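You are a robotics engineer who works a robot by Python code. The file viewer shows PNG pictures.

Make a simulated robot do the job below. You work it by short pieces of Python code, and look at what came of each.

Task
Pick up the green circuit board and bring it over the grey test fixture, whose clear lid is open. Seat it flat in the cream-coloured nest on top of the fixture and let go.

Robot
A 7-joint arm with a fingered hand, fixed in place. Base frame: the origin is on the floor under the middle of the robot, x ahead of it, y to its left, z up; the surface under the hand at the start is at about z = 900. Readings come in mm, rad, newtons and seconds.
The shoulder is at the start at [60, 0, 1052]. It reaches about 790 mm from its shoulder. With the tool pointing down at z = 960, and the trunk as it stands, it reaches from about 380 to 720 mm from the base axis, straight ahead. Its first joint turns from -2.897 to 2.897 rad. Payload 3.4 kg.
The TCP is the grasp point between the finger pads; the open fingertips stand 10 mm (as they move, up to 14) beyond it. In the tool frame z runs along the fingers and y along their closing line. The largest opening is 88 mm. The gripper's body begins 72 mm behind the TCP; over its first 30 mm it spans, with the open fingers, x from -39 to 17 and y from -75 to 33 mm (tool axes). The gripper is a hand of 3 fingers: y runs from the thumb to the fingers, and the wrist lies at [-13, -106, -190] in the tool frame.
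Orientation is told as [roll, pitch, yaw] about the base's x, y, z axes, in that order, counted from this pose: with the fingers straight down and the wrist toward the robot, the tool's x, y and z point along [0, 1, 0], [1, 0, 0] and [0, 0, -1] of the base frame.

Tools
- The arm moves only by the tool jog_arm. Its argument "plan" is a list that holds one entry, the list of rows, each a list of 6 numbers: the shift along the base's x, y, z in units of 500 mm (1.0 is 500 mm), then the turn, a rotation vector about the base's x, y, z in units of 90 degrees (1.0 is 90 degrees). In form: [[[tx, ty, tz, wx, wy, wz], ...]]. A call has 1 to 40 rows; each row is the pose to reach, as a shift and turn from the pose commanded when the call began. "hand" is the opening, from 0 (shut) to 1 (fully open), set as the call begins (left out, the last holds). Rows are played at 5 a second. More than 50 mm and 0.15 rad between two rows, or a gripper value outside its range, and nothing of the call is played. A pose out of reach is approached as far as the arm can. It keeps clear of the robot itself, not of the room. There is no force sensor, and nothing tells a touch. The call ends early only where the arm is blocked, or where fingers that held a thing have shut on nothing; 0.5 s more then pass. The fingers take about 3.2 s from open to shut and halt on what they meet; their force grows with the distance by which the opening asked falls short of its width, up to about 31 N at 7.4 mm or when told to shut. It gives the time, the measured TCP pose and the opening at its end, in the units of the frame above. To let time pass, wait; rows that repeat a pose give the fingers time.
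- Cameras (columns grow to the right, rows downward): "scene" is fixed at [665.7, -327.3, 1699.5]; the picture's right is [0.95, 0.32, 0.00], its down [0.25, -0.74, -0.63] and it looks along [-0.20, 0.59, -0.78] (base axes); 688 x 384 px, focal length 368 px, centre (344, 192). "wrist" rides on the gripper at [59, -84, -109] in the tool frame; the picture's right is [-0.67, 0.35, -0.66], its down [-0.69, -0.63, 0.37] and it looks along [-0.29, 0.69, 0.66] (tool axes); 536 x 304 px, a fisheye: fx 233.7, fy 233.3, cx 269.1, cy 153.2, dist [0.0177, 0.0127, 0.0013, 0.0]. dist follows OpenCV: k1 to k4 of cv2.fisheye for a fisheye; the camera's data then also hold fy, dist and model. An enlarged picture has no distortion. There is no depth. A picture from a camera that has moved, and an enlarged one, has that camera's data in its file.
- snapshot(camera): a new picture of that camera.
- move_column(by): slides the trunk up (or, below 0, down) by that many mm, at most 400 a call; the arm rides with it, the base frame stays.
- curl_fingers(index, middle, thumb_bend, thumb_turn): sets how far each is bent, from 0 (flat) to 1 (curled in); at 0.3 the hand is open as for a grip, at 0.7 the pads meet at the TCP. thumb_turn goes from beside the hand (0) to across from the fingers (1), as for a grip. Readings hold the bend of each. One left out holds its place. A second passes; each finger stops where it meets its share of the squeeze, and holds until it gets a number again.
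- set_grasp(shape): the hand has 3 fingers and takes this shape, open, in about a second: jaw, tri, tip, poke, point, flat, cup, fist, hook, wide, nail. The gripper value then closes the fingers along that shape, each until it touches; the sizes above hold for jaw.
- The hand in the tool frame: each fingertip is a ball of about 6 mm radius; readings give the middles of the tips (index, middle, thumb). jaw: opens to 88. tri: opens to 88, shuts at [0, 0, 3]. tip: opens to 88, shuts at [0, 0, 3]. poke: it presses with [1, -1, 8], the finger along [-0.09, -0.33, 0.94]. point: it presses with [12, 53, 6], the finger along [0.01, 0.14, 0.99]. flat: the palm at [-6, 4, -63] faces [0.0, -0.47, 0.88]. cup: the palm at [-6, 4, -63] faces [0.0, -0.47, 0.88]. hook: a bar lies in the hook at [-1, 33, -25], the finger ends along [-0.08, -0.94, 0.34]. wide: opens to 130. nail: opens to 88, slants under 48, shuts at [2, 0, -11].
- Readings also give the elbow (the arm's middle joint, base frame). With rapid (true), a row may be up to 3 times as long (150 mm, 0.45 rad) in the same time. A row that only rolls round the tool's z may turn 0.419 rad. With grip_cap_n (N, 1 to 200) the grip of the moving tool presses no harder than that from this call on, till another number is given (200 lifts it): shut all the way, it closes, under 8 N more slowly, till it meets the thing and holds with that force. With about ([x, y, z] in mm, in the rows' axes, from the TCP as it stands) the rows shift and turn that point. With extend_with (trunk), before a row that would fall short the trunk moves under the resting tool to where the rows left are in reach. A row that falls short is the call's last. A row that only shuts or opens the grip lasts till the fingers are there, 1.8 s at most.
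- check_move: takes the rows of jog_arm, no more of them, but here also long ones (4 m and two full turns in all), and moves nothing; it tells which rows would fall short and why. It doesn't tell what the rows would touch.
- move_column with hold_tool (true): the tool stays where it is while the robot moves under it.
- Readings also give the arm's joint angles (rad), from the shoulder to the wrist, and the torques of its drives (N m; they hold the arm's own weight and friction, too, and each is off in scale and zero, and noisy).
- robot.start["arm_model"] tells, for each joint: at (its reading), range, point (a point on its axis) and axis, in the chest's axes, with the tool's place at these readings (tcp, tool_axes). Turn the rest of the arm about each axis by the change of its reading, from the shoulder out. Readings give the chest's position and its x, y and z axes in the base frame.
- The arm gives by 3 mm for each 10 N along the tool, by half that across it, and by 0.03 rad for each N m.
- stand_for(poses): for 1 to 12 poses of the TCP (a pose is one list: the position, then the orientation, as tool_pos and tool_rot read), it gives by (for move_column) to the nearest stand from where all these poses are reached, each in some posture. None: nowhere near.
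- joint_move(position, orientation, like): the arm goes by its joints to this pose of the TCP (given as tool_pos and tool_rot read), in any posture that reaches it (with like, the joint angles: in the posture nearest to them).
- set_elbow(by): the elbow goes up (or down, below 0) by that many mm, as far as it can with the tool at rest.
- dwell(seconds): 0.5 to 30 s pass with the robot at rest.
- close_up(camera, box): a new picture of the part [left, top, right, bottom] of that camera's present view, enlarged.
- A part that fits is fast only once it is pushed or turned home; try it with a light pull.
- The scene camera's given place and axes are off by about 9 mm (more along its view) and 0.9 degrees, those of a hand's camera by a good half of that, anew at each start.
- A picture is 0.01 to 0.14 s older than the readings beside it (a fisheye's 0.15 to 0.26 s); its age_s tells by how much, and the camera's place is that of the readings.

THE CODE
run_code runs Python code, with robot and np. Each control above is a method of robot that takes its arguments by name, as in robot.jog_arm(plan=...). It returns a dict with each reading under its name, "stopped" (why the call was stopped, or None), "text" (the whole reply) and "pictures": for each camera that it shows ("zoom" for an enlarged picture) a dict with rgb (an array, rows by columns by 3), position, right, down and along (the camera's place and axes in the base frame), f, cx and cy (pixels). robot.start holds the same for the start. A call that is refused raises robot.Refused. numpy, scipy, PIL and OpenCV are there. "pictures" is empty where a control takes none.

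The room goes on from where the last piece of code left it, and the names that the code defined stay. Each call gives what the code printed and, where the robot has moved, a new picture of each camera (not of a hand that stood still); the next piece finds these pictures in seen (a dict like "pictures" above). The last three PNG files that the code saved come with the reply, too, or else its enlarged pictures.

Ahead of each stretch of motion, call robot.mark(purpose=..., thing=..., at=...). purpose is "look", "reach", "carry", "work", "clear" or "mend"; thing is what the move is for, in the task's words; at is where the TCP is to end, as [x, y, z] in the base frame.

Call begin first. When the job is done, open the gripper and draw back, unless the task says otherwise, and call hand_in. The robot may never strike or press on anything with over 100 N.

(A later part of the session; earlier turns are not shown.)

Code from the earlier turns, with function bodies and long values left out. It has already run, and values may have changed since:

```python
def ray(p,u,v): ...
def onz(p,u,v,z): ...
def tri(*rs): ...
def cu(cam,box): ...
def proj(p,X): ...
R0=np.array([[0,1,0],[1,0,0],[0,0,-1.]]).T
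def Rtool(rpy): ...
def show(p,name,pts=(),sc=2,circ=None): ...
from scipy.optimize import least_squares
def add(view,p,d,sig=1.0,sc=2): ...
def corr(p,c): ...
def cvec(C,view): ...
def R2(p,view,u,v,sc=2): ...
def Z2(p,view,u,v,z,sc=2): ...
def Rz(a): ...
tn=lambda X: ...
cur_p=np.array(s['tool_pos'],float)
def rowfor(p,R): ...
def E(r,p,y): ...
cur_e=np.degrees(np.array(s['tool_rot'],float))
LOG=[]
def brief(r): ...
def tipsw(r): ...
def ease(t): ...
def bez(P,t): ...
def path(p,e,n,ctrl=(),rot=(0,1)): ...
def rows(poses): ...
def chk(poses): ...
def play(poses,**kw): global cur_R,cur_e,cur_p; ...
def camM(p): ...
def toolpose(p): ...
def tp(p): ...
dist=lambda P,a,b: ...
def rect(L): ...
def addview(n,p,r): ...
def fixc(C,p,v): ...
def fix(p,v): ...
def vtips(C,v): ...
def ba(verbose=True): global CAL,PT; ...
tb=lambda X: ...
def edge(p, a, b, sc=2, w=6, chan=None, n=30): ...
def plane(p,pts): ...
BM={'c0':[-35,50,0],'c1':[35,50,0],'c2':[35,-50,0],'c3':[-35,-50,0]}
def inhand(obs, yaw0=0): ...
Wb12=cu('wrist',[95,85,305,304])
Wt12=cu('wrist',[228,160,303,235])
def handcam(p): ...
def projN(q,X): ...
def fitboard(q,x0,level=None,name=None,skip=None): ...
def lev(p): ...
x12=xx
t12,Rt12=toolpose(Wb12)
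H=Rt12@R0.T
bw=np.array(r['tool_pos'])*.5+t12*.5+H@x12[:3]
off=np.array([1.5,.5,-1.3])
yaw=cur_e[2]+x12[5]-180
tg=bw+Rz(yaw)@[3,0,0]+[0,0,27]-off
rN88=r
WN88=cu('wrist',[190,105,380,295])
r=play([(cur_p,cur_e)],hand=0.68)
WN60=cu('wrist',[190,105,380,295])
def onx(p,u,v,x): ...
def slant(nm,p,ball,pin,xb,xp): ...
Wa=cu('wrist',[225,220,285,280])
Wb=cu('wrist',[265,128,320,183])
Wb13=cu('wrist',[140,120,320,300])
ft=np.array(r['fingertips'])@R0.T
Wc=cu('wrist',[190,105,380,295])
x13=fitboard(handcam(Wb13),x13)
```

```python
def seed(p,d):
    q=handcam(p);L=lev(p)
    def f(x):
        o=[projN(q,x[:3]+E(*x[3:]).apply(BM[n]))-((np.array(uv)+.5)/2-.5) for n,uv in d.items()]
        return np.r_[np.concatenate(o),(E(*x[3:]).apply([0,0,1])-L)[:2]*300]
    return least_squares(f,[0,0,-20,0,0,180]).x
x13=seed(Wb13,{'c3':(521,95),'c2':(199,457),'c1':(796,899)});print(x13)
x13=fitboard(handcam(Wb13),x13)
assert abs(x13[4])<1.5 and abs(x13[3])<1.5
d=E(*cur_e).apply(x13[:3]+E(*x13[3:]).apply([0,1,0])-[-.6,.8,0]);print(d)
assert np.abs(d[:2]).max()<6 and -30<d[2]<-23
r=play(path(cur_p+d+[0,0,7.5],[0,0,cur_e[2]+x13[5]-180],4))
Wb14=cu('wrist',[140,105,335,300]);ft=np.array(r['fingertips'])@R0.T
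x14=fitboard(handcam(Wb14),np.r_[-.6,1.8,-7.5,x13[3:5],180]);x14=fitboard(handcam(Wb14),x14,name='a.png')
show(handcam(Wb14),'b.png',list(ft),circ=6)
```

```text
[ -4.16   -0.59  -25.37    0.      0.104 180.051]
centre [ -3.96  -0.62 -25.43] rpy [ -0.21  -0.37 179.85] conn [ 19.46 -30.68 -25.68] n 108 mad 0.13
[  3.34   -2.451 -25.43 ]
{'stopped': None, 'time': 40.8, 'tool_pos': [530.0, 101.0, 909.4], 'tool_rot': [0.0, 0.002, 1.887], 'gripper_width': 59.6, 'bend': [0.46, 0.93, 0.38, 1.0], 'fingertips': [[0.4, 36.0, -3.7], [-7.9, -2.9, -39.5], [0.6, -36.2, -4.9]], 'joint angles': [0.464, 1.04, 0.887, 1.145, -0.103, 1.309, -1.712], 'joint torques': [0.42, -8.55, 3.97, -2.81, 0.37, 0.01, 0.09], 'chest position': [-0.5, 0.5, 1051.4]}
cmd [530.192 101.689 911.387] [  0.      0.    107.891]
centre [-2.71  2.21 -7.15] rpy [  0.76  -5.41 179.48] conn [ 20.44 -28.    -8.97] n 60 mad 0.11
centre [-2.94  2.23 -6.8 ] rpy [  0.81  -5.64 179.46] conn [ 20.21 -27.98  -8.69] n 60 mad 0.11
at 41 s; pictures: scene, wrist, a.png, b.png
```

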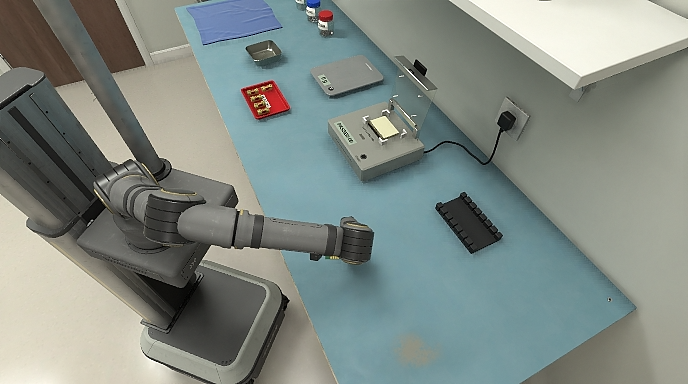

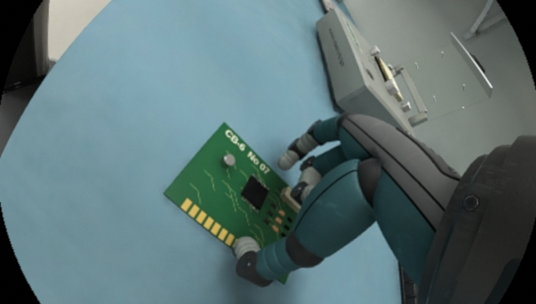

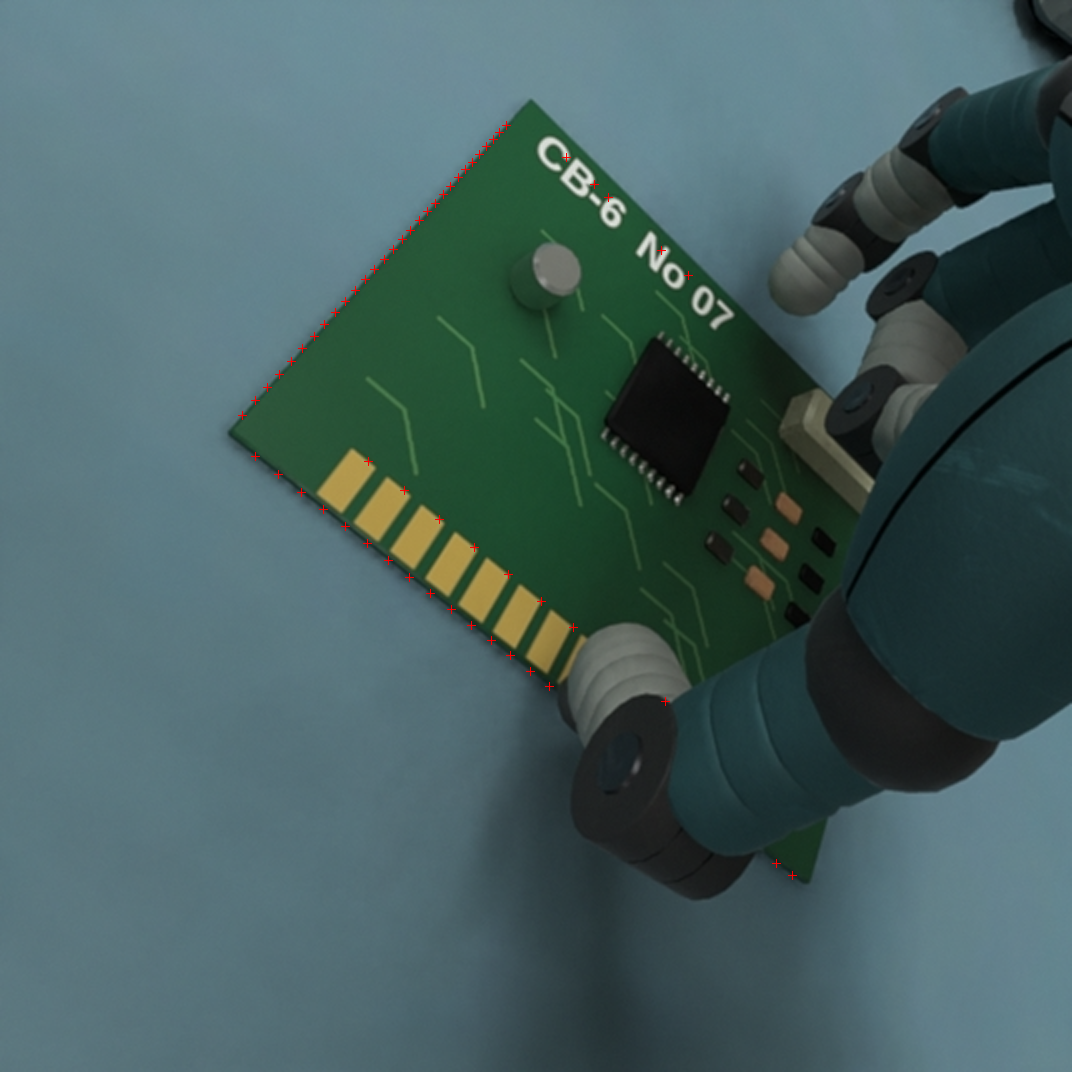

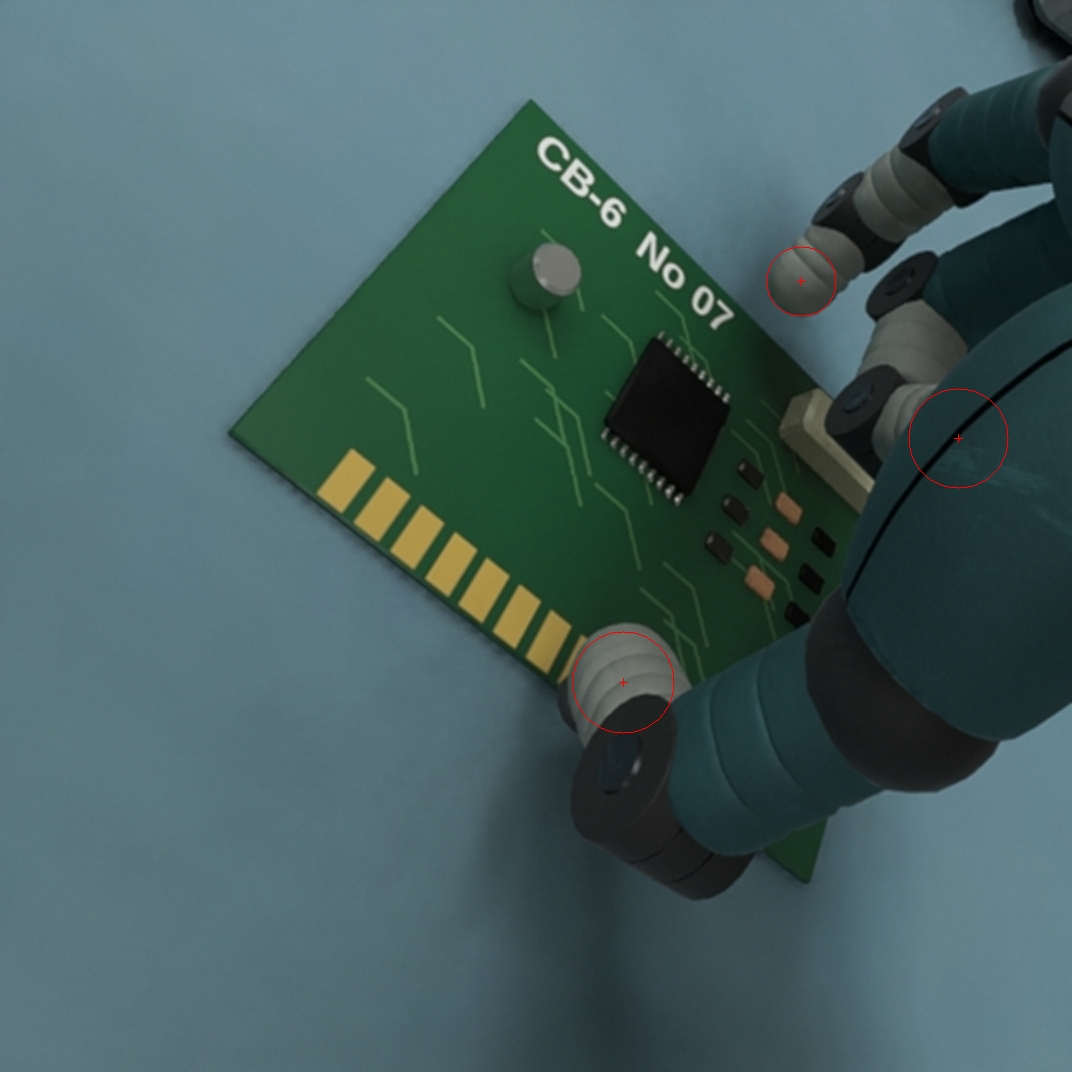

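```python
x14=seed(Wb14,{'c3':(531,98),'c2':(228,432),'c1':(809,883)});x14=fitboard(handcam(Wb14),x14)
print([E(*x14[3:]).inv().apply(t-x14[:3]) for t in ft])
slant('thumb',Wb14,(625,679),(621,762),1,7);slant('thumb88',WN88,(237,838),(296,752),1,7);slant('thumb jaw12',Wt12,(385,745),(421,767),1,7)
slant('index',Wb14,(801,282),(835,204),.5,7.5);slant('index88',WN88,(506,255),(529,204),1,8);slant('index jaw12',Wt12,(492,338),(590,62),5.3,11.7)
Wa=cu('wrist',[220,222,280,282]);Wb=cu('wrist',[262,128,317,183])
T=lambda x,X:x[:3]+E(*x[3:]).apply(X)
pts=[T(x14,[u,v,z]) for u in(35,-35) for v in np.arange(-8,10,1.) for z in(0,)]
show(handcam(Wa),'a.png',pts);show(handcam(Wb),'b.png',pts)
```

```text
centre [-0.61  2.08 -9.13] rpy [ -0.06  -0.28 179.86] conn [ 22.82 -27.97  -9.28] n 82 mad 0.1
[array([-36.554,   1.584,  13.012]), array([ 2.5  ,  9.937, 48.632]), array([35.651,  1.553, 13.861])]
thumb [  1.  -36.2  -5.8] [  7.  -49.9 -22.1] len 21.3 slant 40.0
thumb88 [  1.  -49.4   0.3] [  7.  -44.4 -14.3] len 15.4 slant -19.0
thumb jaw12 [  1.  -10.    3.4] [  7.  -19.2 -11.6] len 17.6 slant 31.0
index [ 0.5 35.5 -3.9] [  7.5  41.2 -15.9] len 13.2 slant -25.0
index88 [ 1.  48.9  2.2] [  8.   46.7 -10.5] len 13.0 slant 10.0
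index jaw12 [ 5.3 11.9  3.9] [11.7 21.8 -5. ] len 13.3 slant -48.0
at 41 s; pictures: a.png, b.png
```

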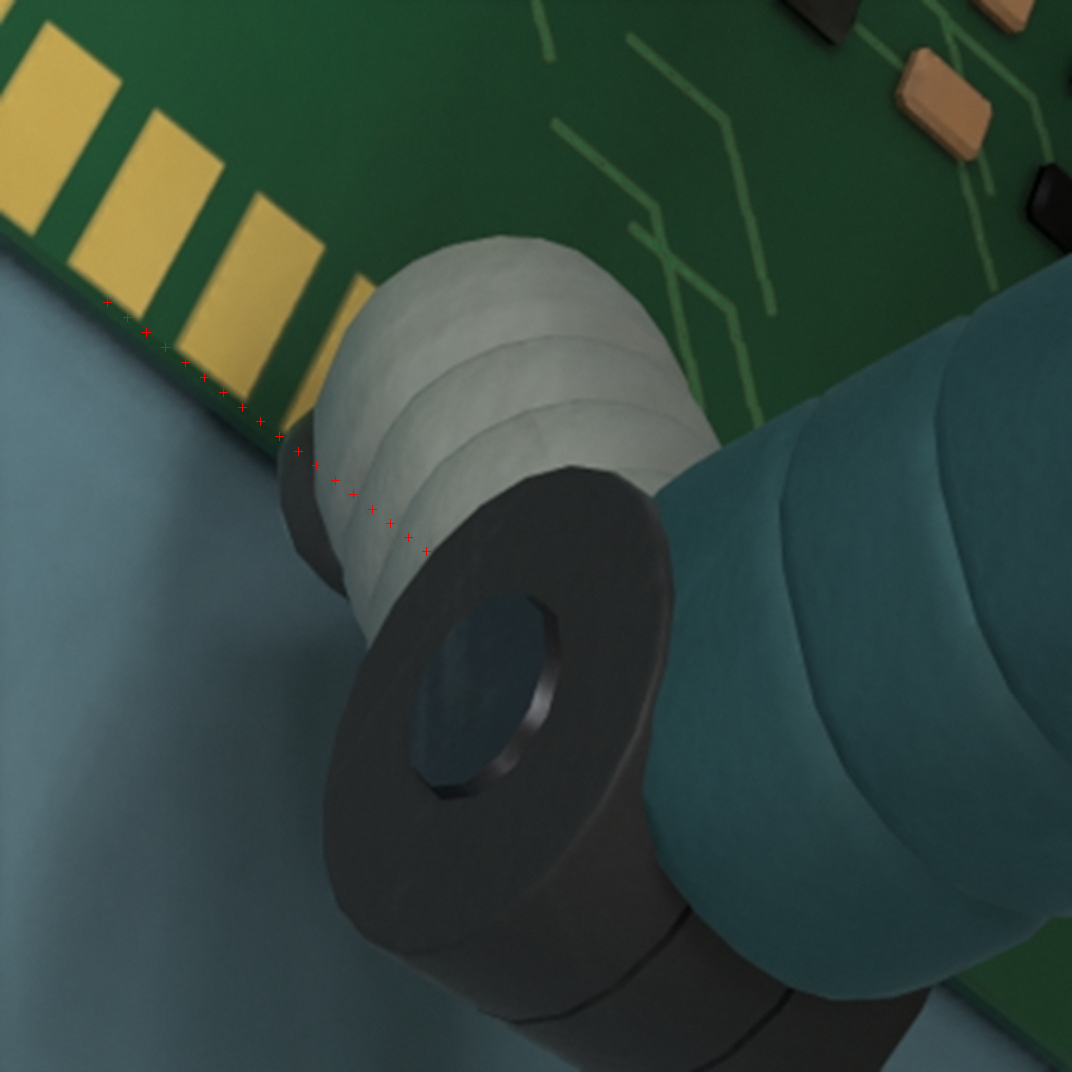

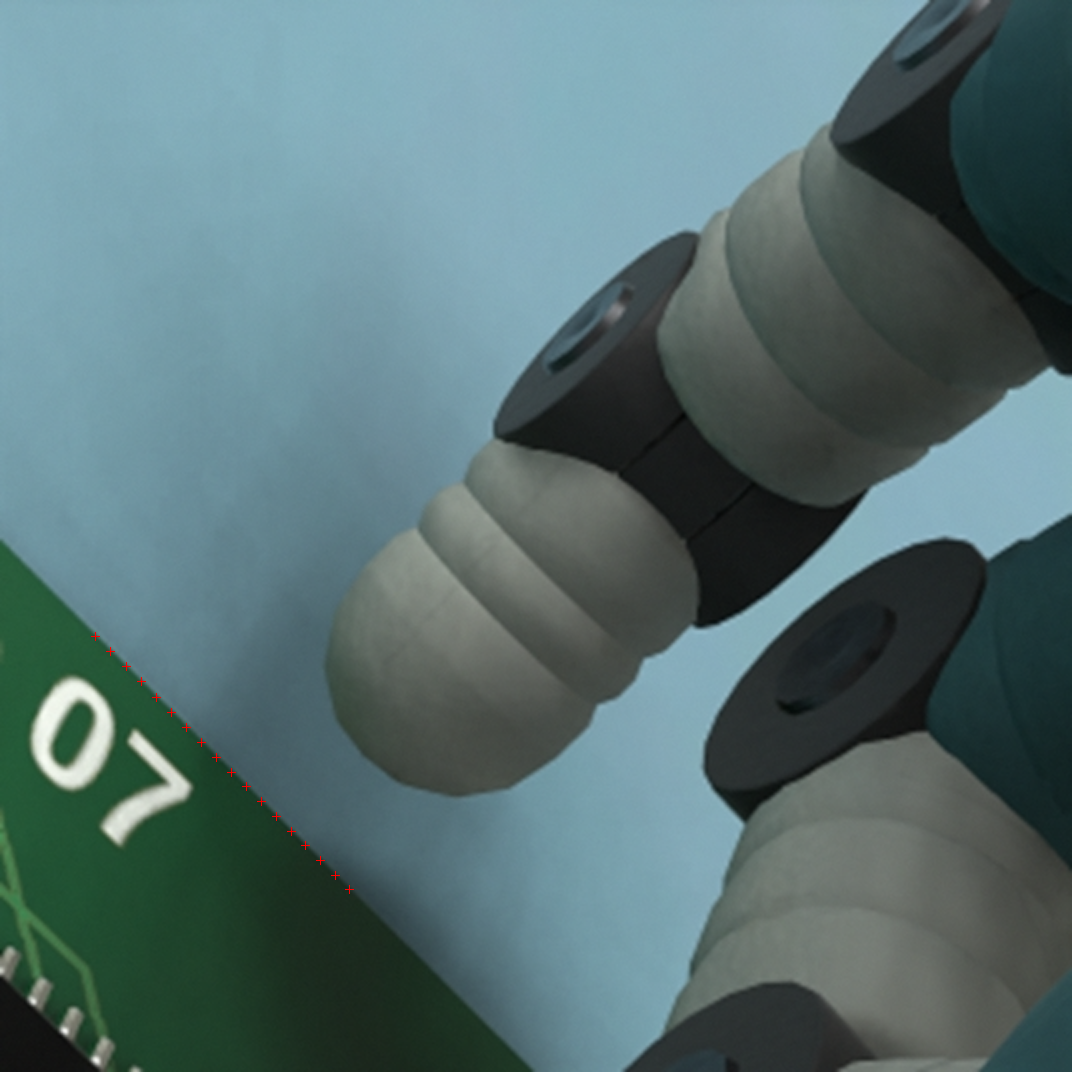

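```python
e=np.array([0,-1,cur_e[2]]);tg=cur_p+Rz(e[2])@[-.6,0,-9.6]
P=[(np.r_[tg[:2],tg[2]+z],e) for z in(8.5,5.5,2.5,.7,0)]
r=play(P,hand=0.72)
Wb15=cu('wrist',[140,105,335,300]);ft=np.array(r['fingertips'])@R0.T
show(handcam(Wb15),'a.png',list(ft),circ=6)
Wa=cu('wrist',[215,226,275,286]);Wb=cu('wrist',[262,128,317,183]);show(Wa,'b.png');show(Wb,'c.png')
```

```text
{'stopped': None, 'time': 42.0, 'tool_pos': [530.6, 100.4, 904.2], 'tool_rot': [-0.004, -0.005, 1.887], 'gripper_width': 62.6, 'bend': [0.43, 0.93, 0.38, 1.0], 'fingertips': [[0.0, 38.5, -1.4], [-7.9, -2.9, -39.5], [0.5, -39.0, -2.7]], 'joint angles': [0.464, 1.054, 0.883, 1.14, -0.101, 1.304, -1.721], 'joint torques': [-0.94, -5.9, 1.69, -1.3, -0.03, -0.28, 0.06], 'chest position': [-0.8, -0.2, 1052.2]}
cmd [530.376 101.118 901.787] [  0.     -1.    107.891]
at 42 s; pictures: scene, wrist, a.png, b.png, c.png
```

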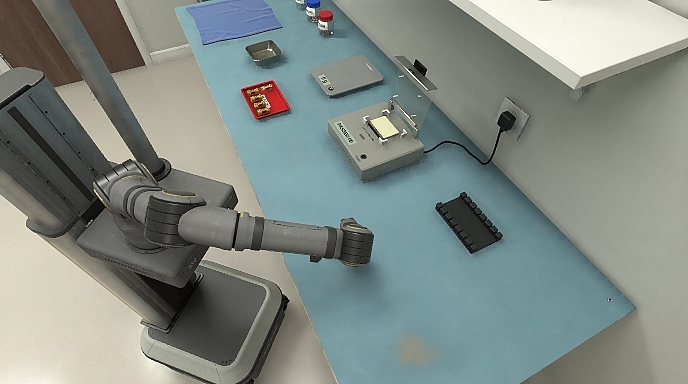

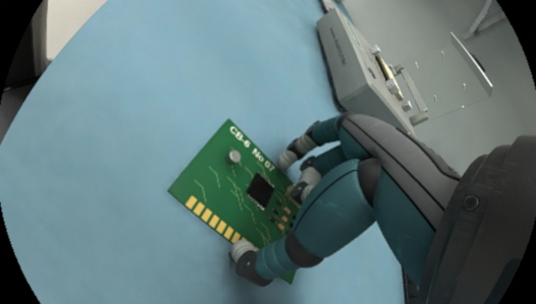

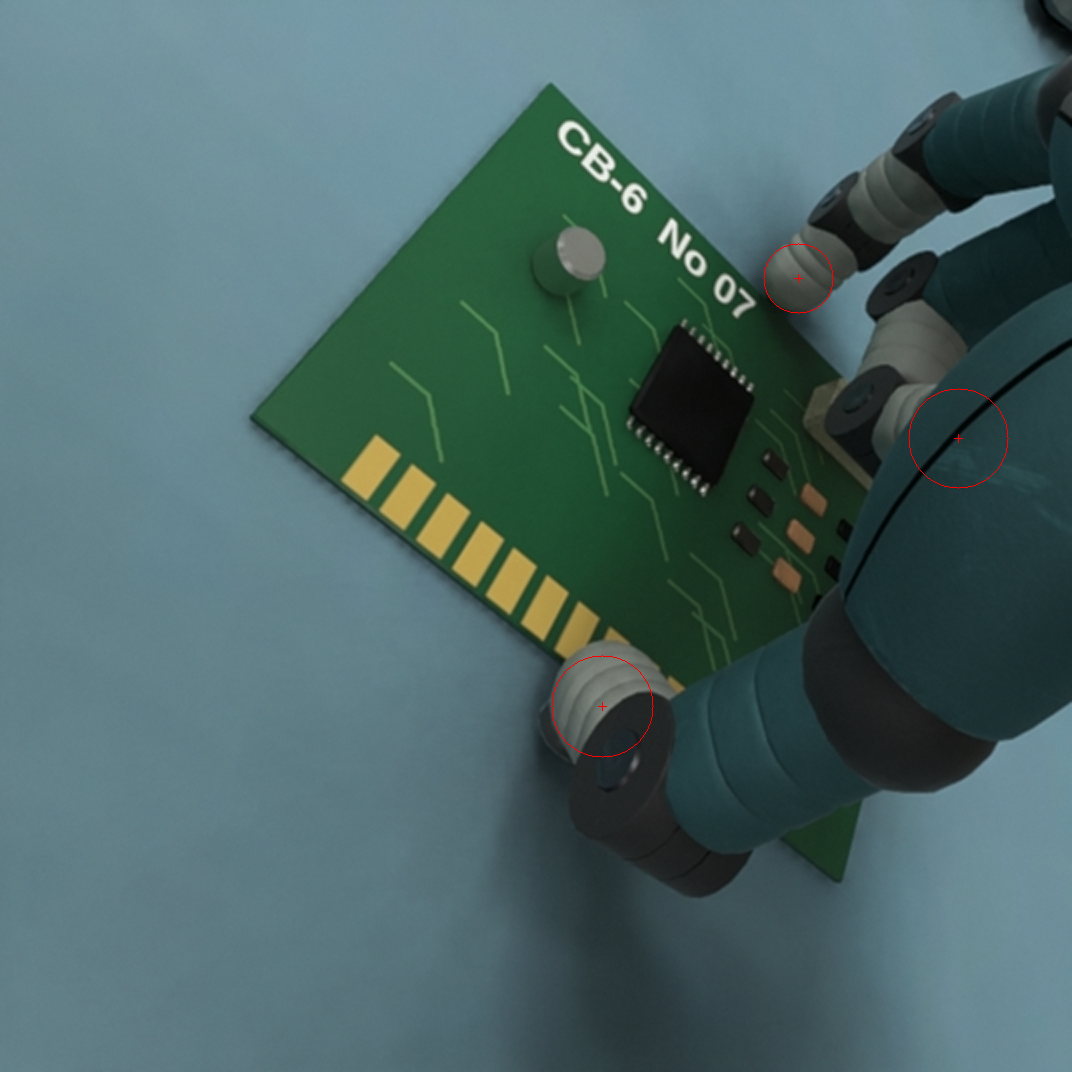

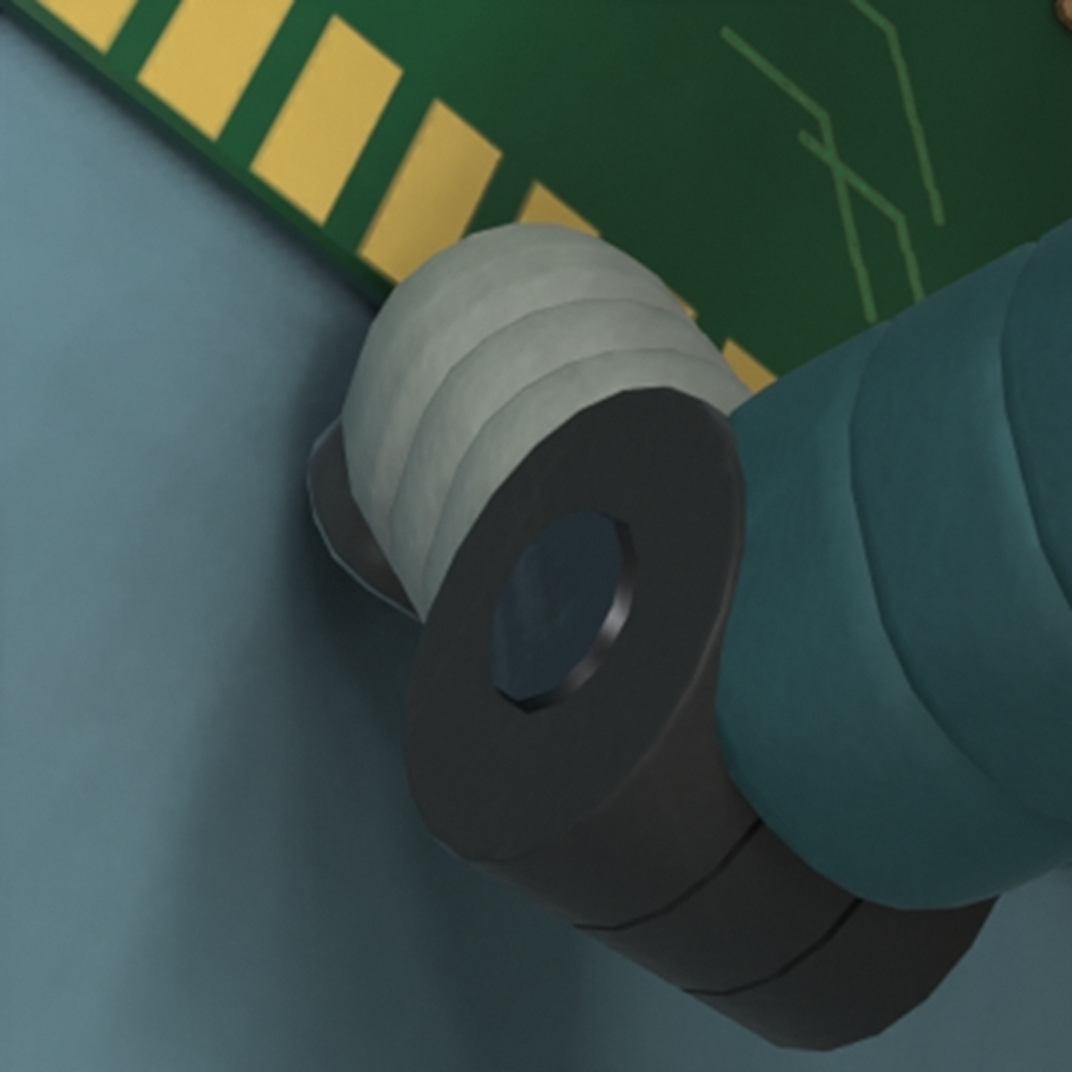

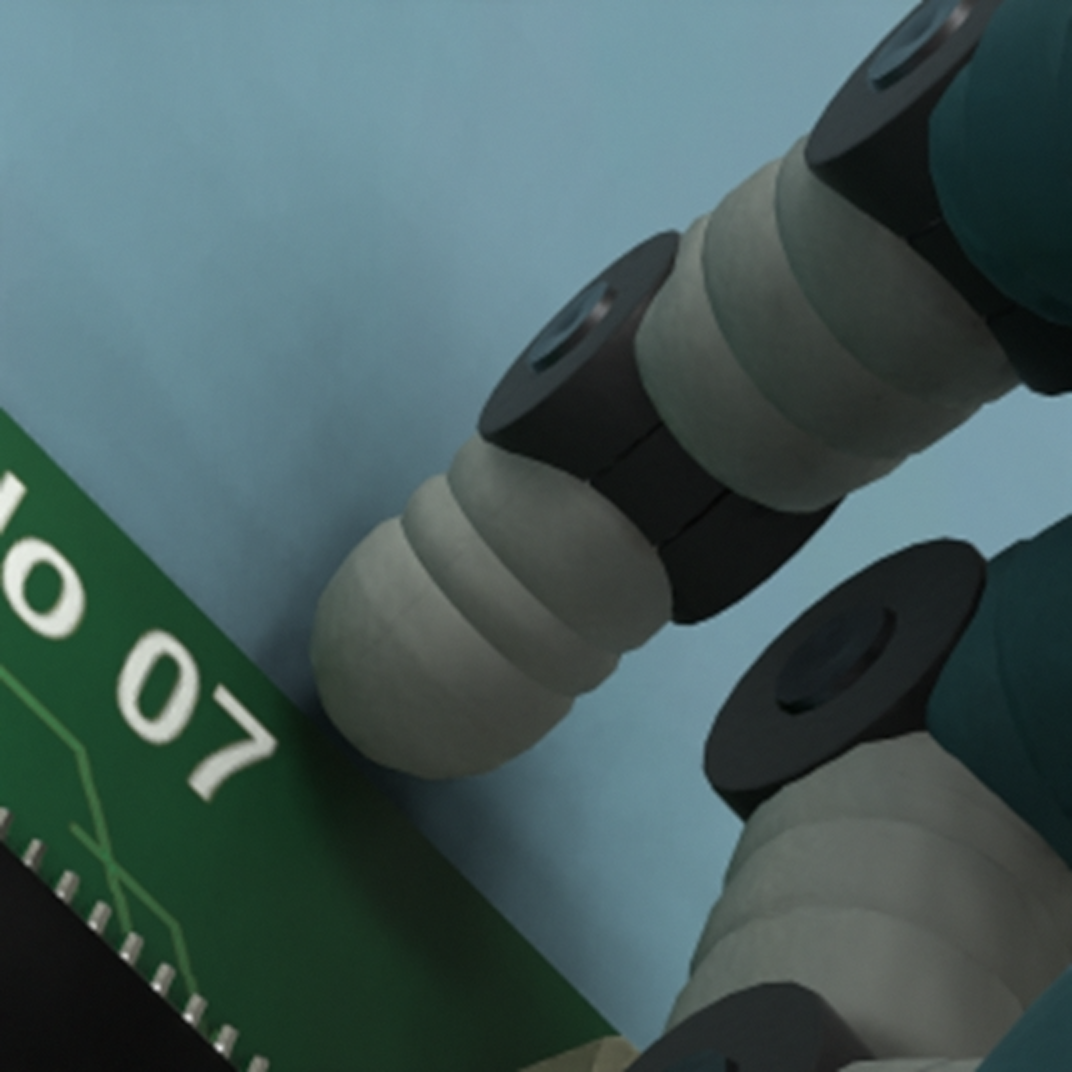

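```python
x15=seed(Wb15,{'c3':(551,82),'c2':(250,416),'c1':(841,883)});x15=fitboard(handcam(Wb15),x15)
print([E(*x15[3:]).inv().apply(t-x15[:3]) for t in ft])
r=play([(cur_p+[0,0,z],cur_e+[0,-.3,0]) for z in(-1.8,-2.2,-2.2,-2.2,-2.2)],hand=0,grip_cap_n=7)
def look():
    global ft
    W=cu('wrist',[140,105,335,300]);ft=np.array(LOG[-1]['fingertips'])@R0.T
    show(handcam(W),'a.png',list(ft),circ=6)
    show(cu('wrist',[215,220,275,280]),'b.png');show(cu('wrist',[262,128,317,183]),'c.png');return W
Wb16=look()
```

```text
centre [-0.15  1.91 -3.56] rpy [ -0.21  -0.87 179.93] conn [ 23.31 -28.12  -4.02] n 83 mad 0.1
[array([-38.575,   1.84 ,   5.548]), array([ 3.388,  9.651, 43.046]), array([38.936,  1.434,  5.671])]
{'stopped': None, 'time': 43.6, 'tool_pos': [531.4, 99.6, 898.4], 'tool_rot': [0.005, -0.021, 1.886], 'gripper_width': 42.4, 'bend': [0.57, 0.99, 0.38, 1.0], 'fingertips': [[-0.2, 29.0, -9.9], [-7.6, -3.5, -46.3], [1.7, -29.1, -9.9]], 'joint angles': [0.463, 1.073, 0.881, 1.129, -0.098, 1.309, -1.728], 'joint torques': [-0.23, -8.18, 4.32, -2.87, 0.4, 0.07, 0.11], 'chest position': [0.1, 0.8, 1052.4]}
cmd [530.376 101.118 899.587] [  0.     -1.3   107.891]
at 44 s; pictures: scene, wrist, a.png, b.png, c.png
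```

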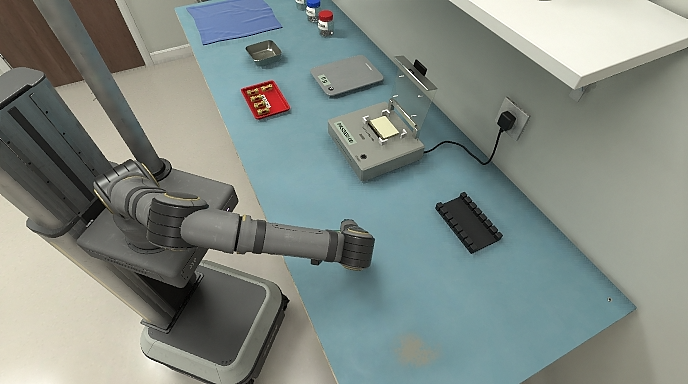

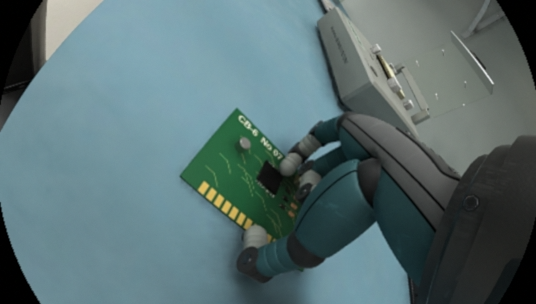

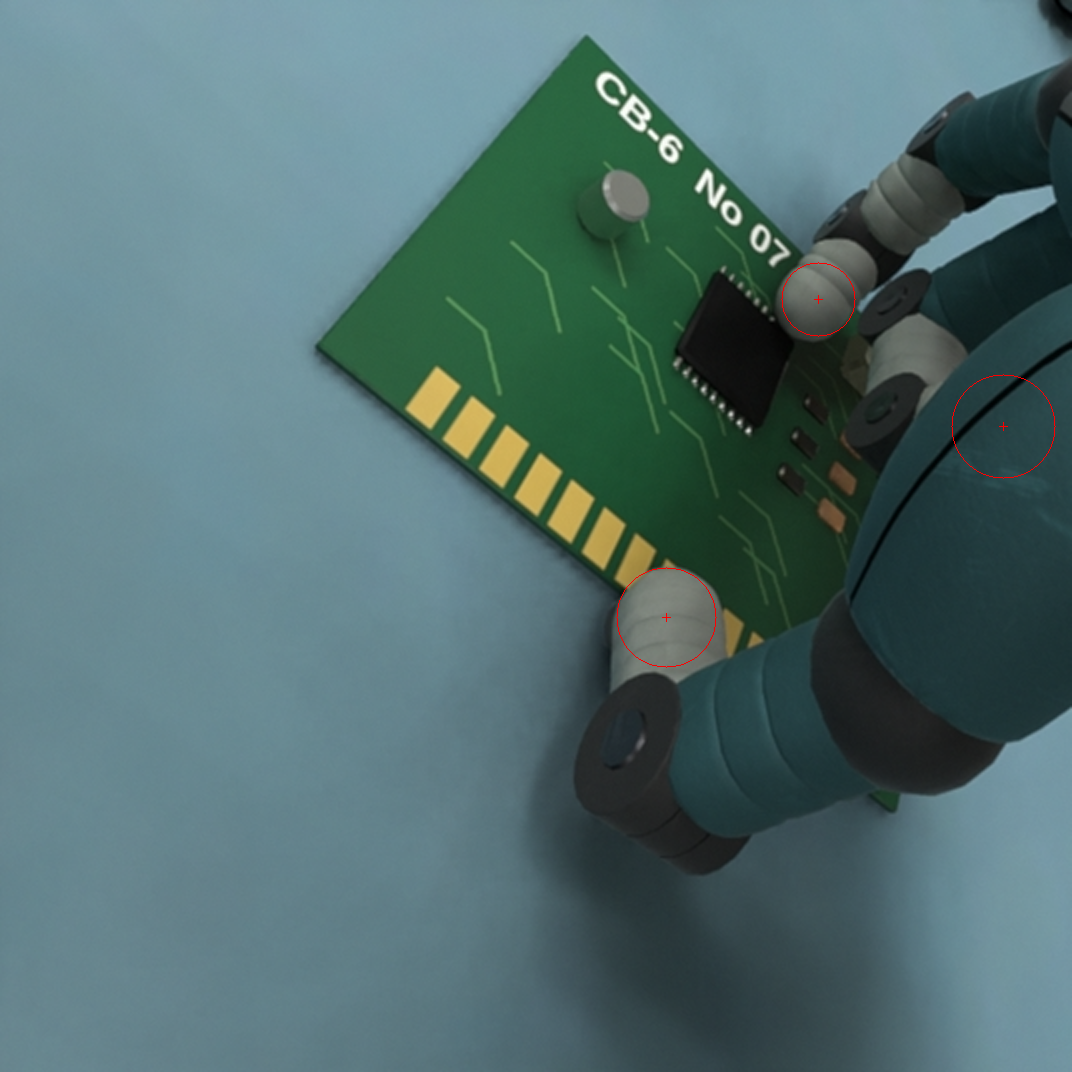

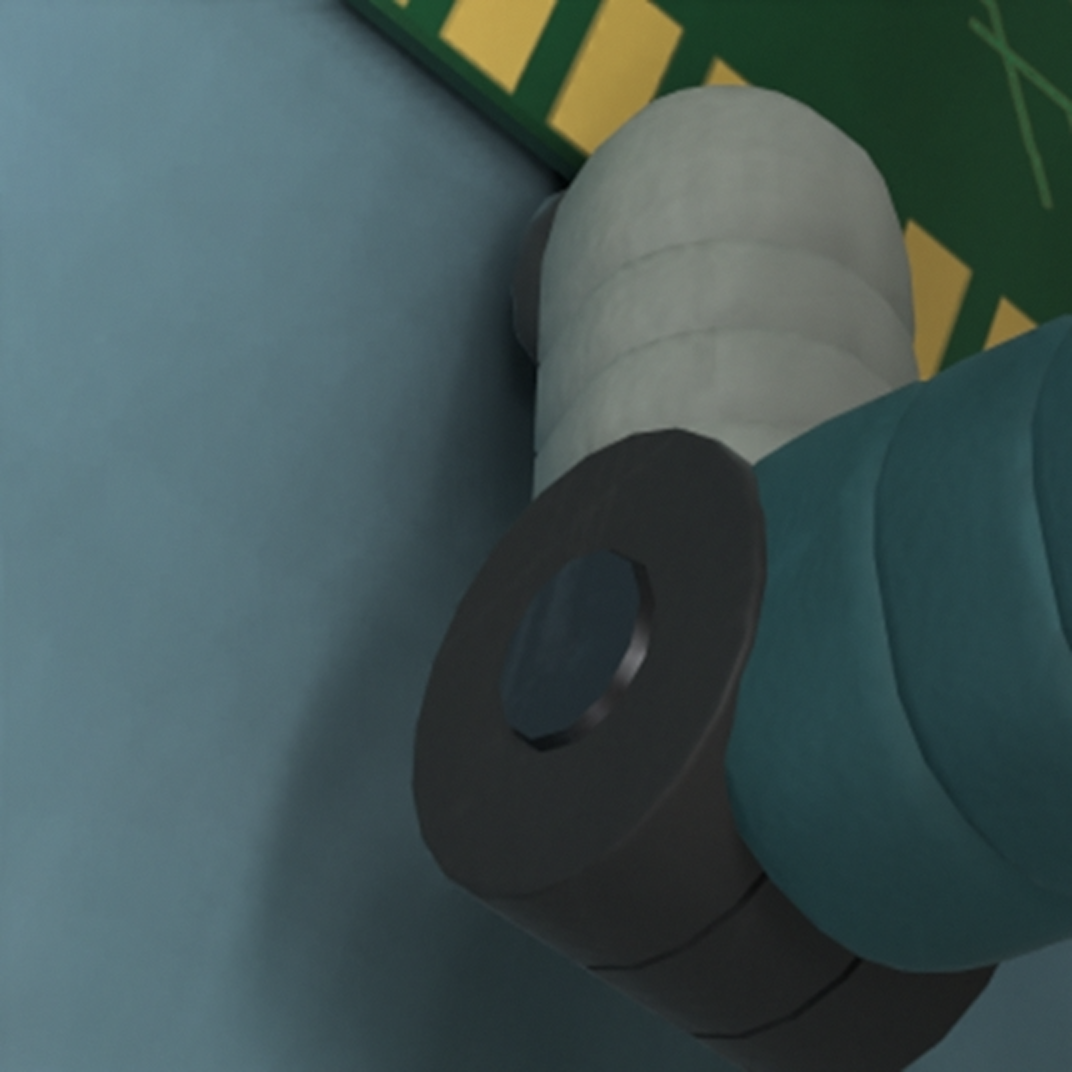

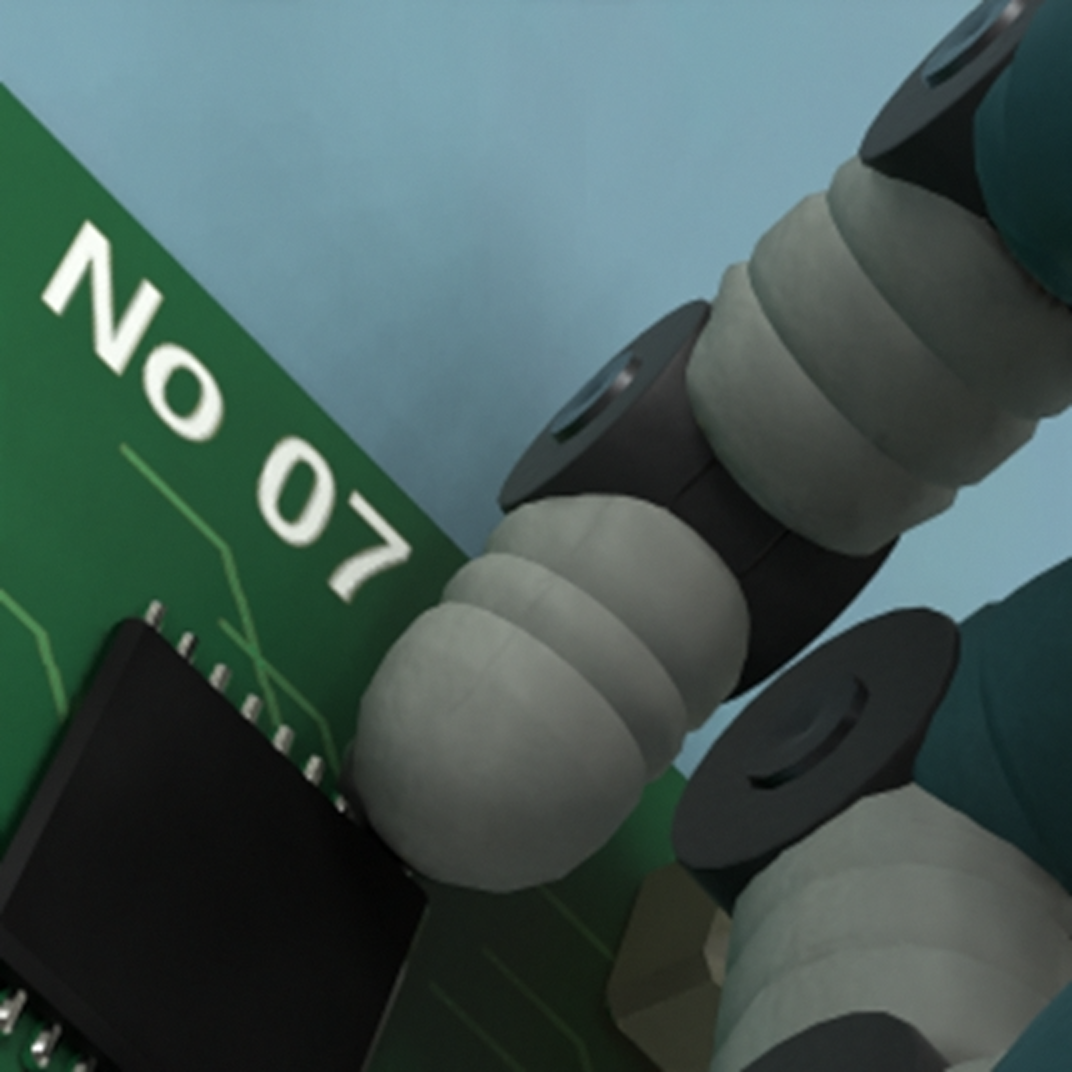

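```python
x16=seed(Wb16,{'c3':(587,35),'c2':(316,345),'c1':(896,812)});print(x16);x16=fitboard(handcam(Wb16),x16,name='a.png')
print([E(*x16[3:]).inv().apply(t-x16[:3]) for t in ft])
slant('thumb',Wb16,(669,618),(625,739),1,7);slant('index',Wb16,(813,305),(843,214),.5,7.5)
print(r['text'])
```

```text
[  8.117   2.685   2.772   0.345  -1.269 180.712]
centre [3.75 3.22 9.01] rpy [  0.61  -5.13 180.36] conn [ 27.37 -26.64   7.23] n 69 mad 0.1
[array([-25.047,   3.606,   3.103]), array([10.622, 11.16 , 36.369]), array([32.808,  1.29 , -2.065])]
thumb [  1.  -28.7  -9.4] [  7.  -47.6 -21.1] len 22.3 slant 58.0
index [  0.5  26.7 -10.4] [  7.5  36.3 -19.5] len 13.2 slant -47.0
time: 43.6
tool_pos: [531.4, 99.6, 898.4]
tool_rot: [0.005, -0.021, 1.886]
gripper_width: 42.4
shape: nail
bend: [0.57, 0.99, 0.38, 1.0]
fingertips: [[-0.2, 29.0, -9.9], [-7.6, -3.5, -46.3], [1.7, -29.1, -9.9]]
joint angles: [0.463, 1.073, 0.881, 1.129, -0.098, 1.309, -1.728]
joint torques: [-0.23, -8.18, 4.32, -2.87, 0.4, 0.07, 0.11]
elbow: [284.6, -84.2, 1155.1]
joints allow a turn about the tool's z of: [4.189, -0.698]
trunk travel left (down, up): [-525.0, 65.0]
chest position: [0.1, 0.8, 1052.4]
chest axes: [[1.0, 0.0001, -0.0001], [-0.0001, 1.0, -0.0003], [0.0001, 0.0003, 1.0]]
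at 44 s; pictures: a.png
```

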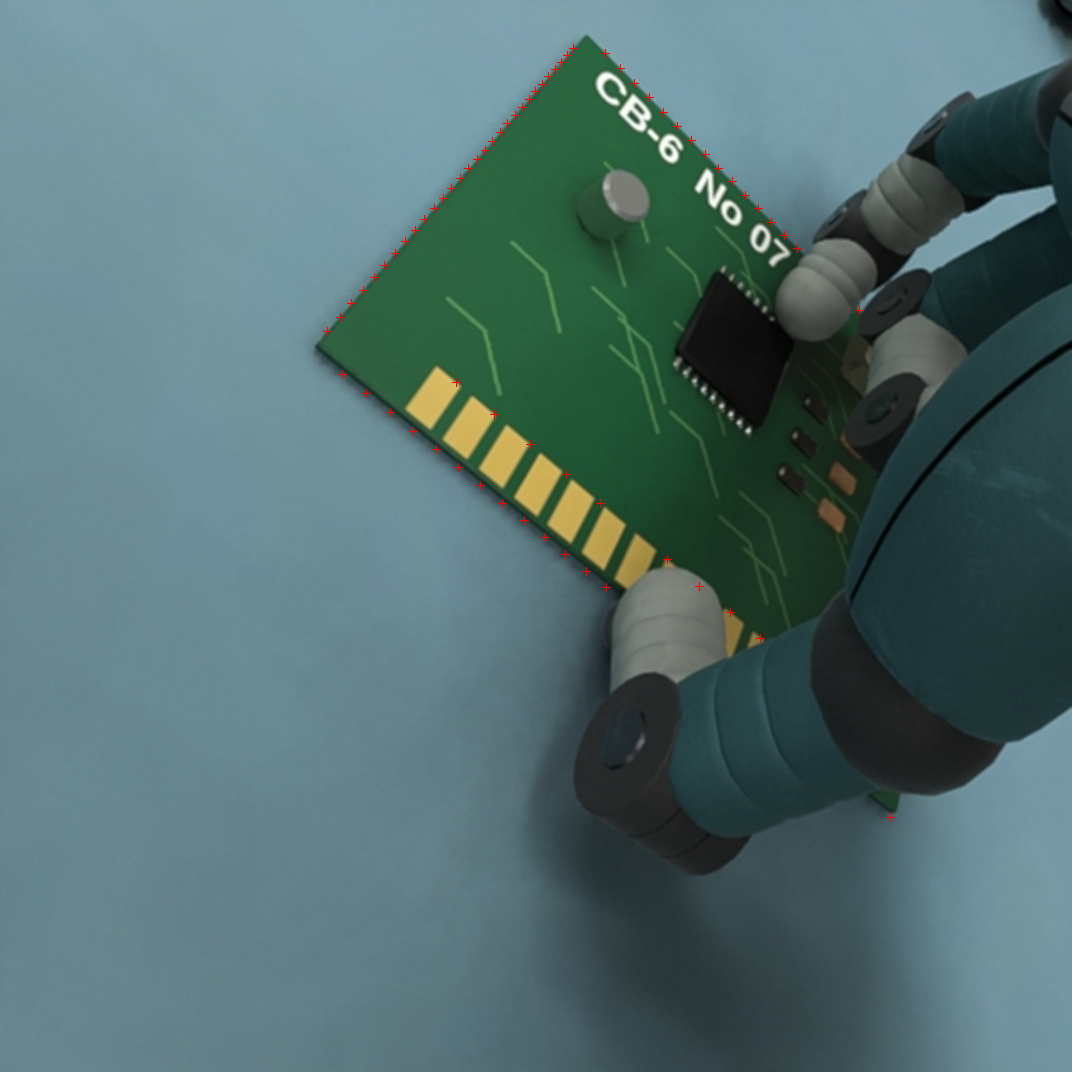

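```python
BM.update(cap=[-8,-32,7],g13=[31.5,-36,0],g8=[31.5,-36+72*5/13,0])
q15=handcam(Wb15)
def onboard(q,x,uv,z):
    o,d=ray(q,*((np.array(uv)+.5)/2-.5));Ri=E(*x[3:]).inv();o=Ri.apply(o-x[:3]);d=Ri.apply(d);return o+d*(z-o[2])/d[2]
BM['o1']=onboard(q15,x15,(788,575),1);BM['o3']=onboard(q15,x15,(814,499),1)
print(BM,onboard(q15,x15,(582,253),7),onboard(q15,x15,(371,467),0))
def seed2(p,d,x0):
    q=handcam(p)
    def f(x): return np.concatenate([projN(q,x[:3]+E(*x[3:]).apply(BM[n]))-((np.array(uv)+.5)/2-.5) for n,uv in d.items()])
    so=least_squares(f,x0);print(so.x,so.fun.round(1));return so.x
x16=seed2(Wb16,{'c3':(587,35),'c2':(318,344),'c1':(896,812),'cap':(626,195),'g13':(433,398),'o1':(832,515),'g8':(604,538)},x15)
x16=fitboard(handcam(Wb16),x16,name='a.png')
print([E(*x16[3:]).inv().apply(t-x16[:3]) for t in list(ft)+[R0@[1,-28.7,-9.4],R0@[.5,26.7,-10.4]]])
print(tp(Wb16),tp(Wb15))
```

```text
{'c0': [-35, 50, 0], 'c1': [35, 50, 0], 'c2': [35, -50, 0], 'c3': [-35, -50, 0], 'cap': [-8, -32, 7], 'g13': [31.5, -36, 0], 'g8': [31.5, -8.307692307692307, 0], 'o1': array([ 4.552, 23.804,  1.   ]), 'o3': array([-9.538, 23.694,  1.   ])} [ -7.906 -31.93    7.   ] [ 31.451 -36.112   0.   ]
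[  8.436   2.649   2.6     0.496  -1.579 180.544] [-0.2 -0.1  0.3 -0.9  0.1 -0.6  0.1  0.2 -0.2  0.5  0.4  0.1 -0.5  0.7]
centre [4.42 3.14 8.13] rpy [  0.62  -4.67 180.4 ] conn [ 28.08 -26.69   6.54] n 69 mad 0.11
[array([-24.33 ,   3.556,   3.722]), array([11.076, 11.092, 37.271]), array([33.562,  1.202, -0.982]), array([33.128,  1.899, -1.456]), array([-22.002,   2.843,   4.041])]
(array([531.863, 101.954, 898.75 ]), array([  0.304,  -1.252, 108.119])) (array([531.565, 102.218, 905.007]), array([ -0.113,  -0.333, 108.057]))
at 44 s; pictures: a.png
```

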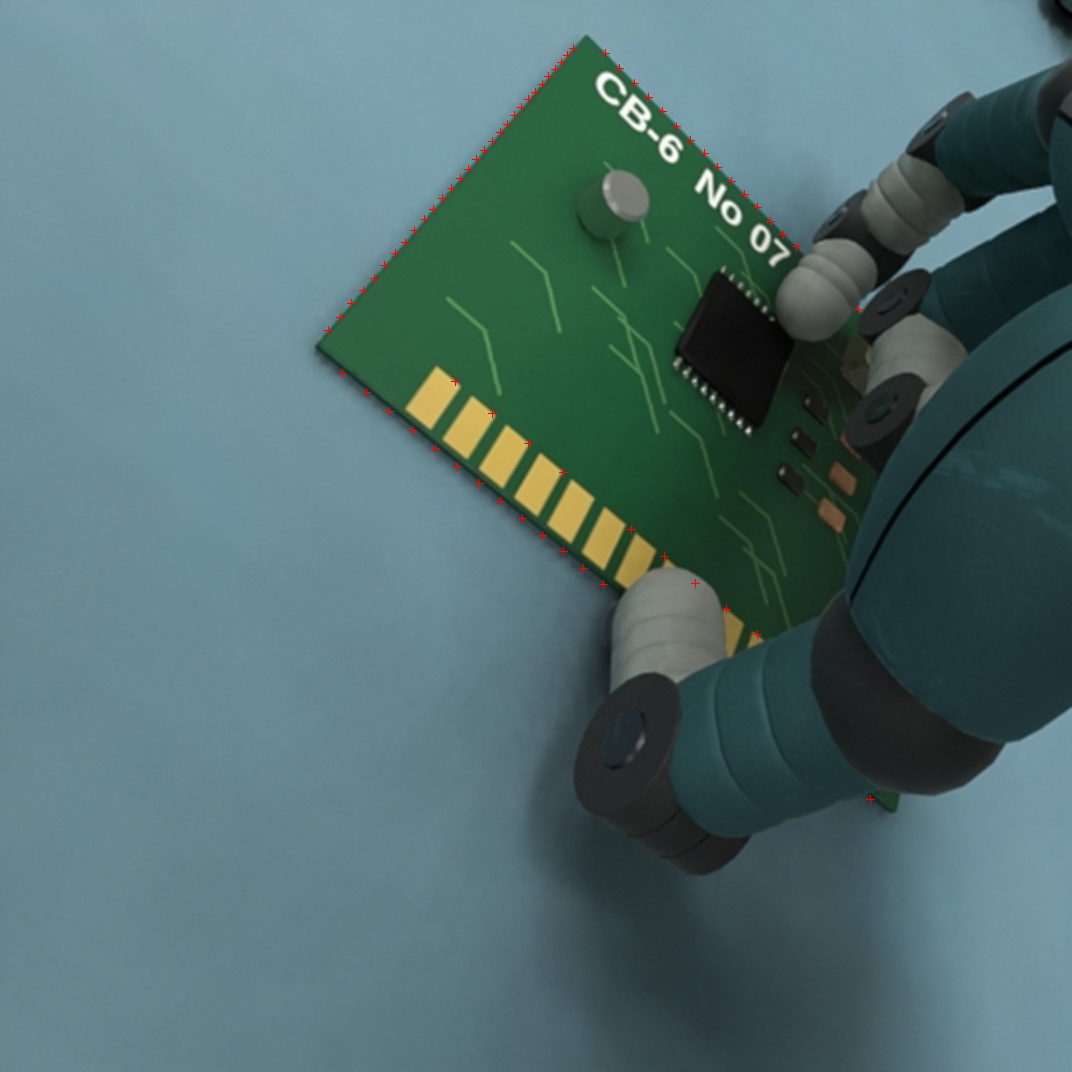

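```python
r=play([(cur_p+[0,0,-1.5],cur_e)]*3)
Wb17=look()
```

```text
{'stopped': None, 'time': 44.4, 'tool_pos': [533.3, 102.8, 898.2], 'tool_rot': [0.004, -0.022, 1.885], 'gripper_width': 42.8, 'bend': [0.57, 1.0, 0.38, 1.0], 'fingertips': [[0.2, 28.3, -10.6], [-7.8, -1.3, -49.4], [1.7, -29.1, -9.9]], 'joint angles': [0.463, 1.077, 0.881, 1.127, -0.098, 1.309, -1.73], 'joint torques': [0.04, -7.84, 3.26, -2.82, 0.06, 0.06, 0.02], 'chest position': [-0.1, 0.8, 1052.5]}
cmd [530.376 101.118 898.087] [  0.     -1.3   107.891]
at 44 s; pictures: scene, wrist, a.png, b.png, c.png
```

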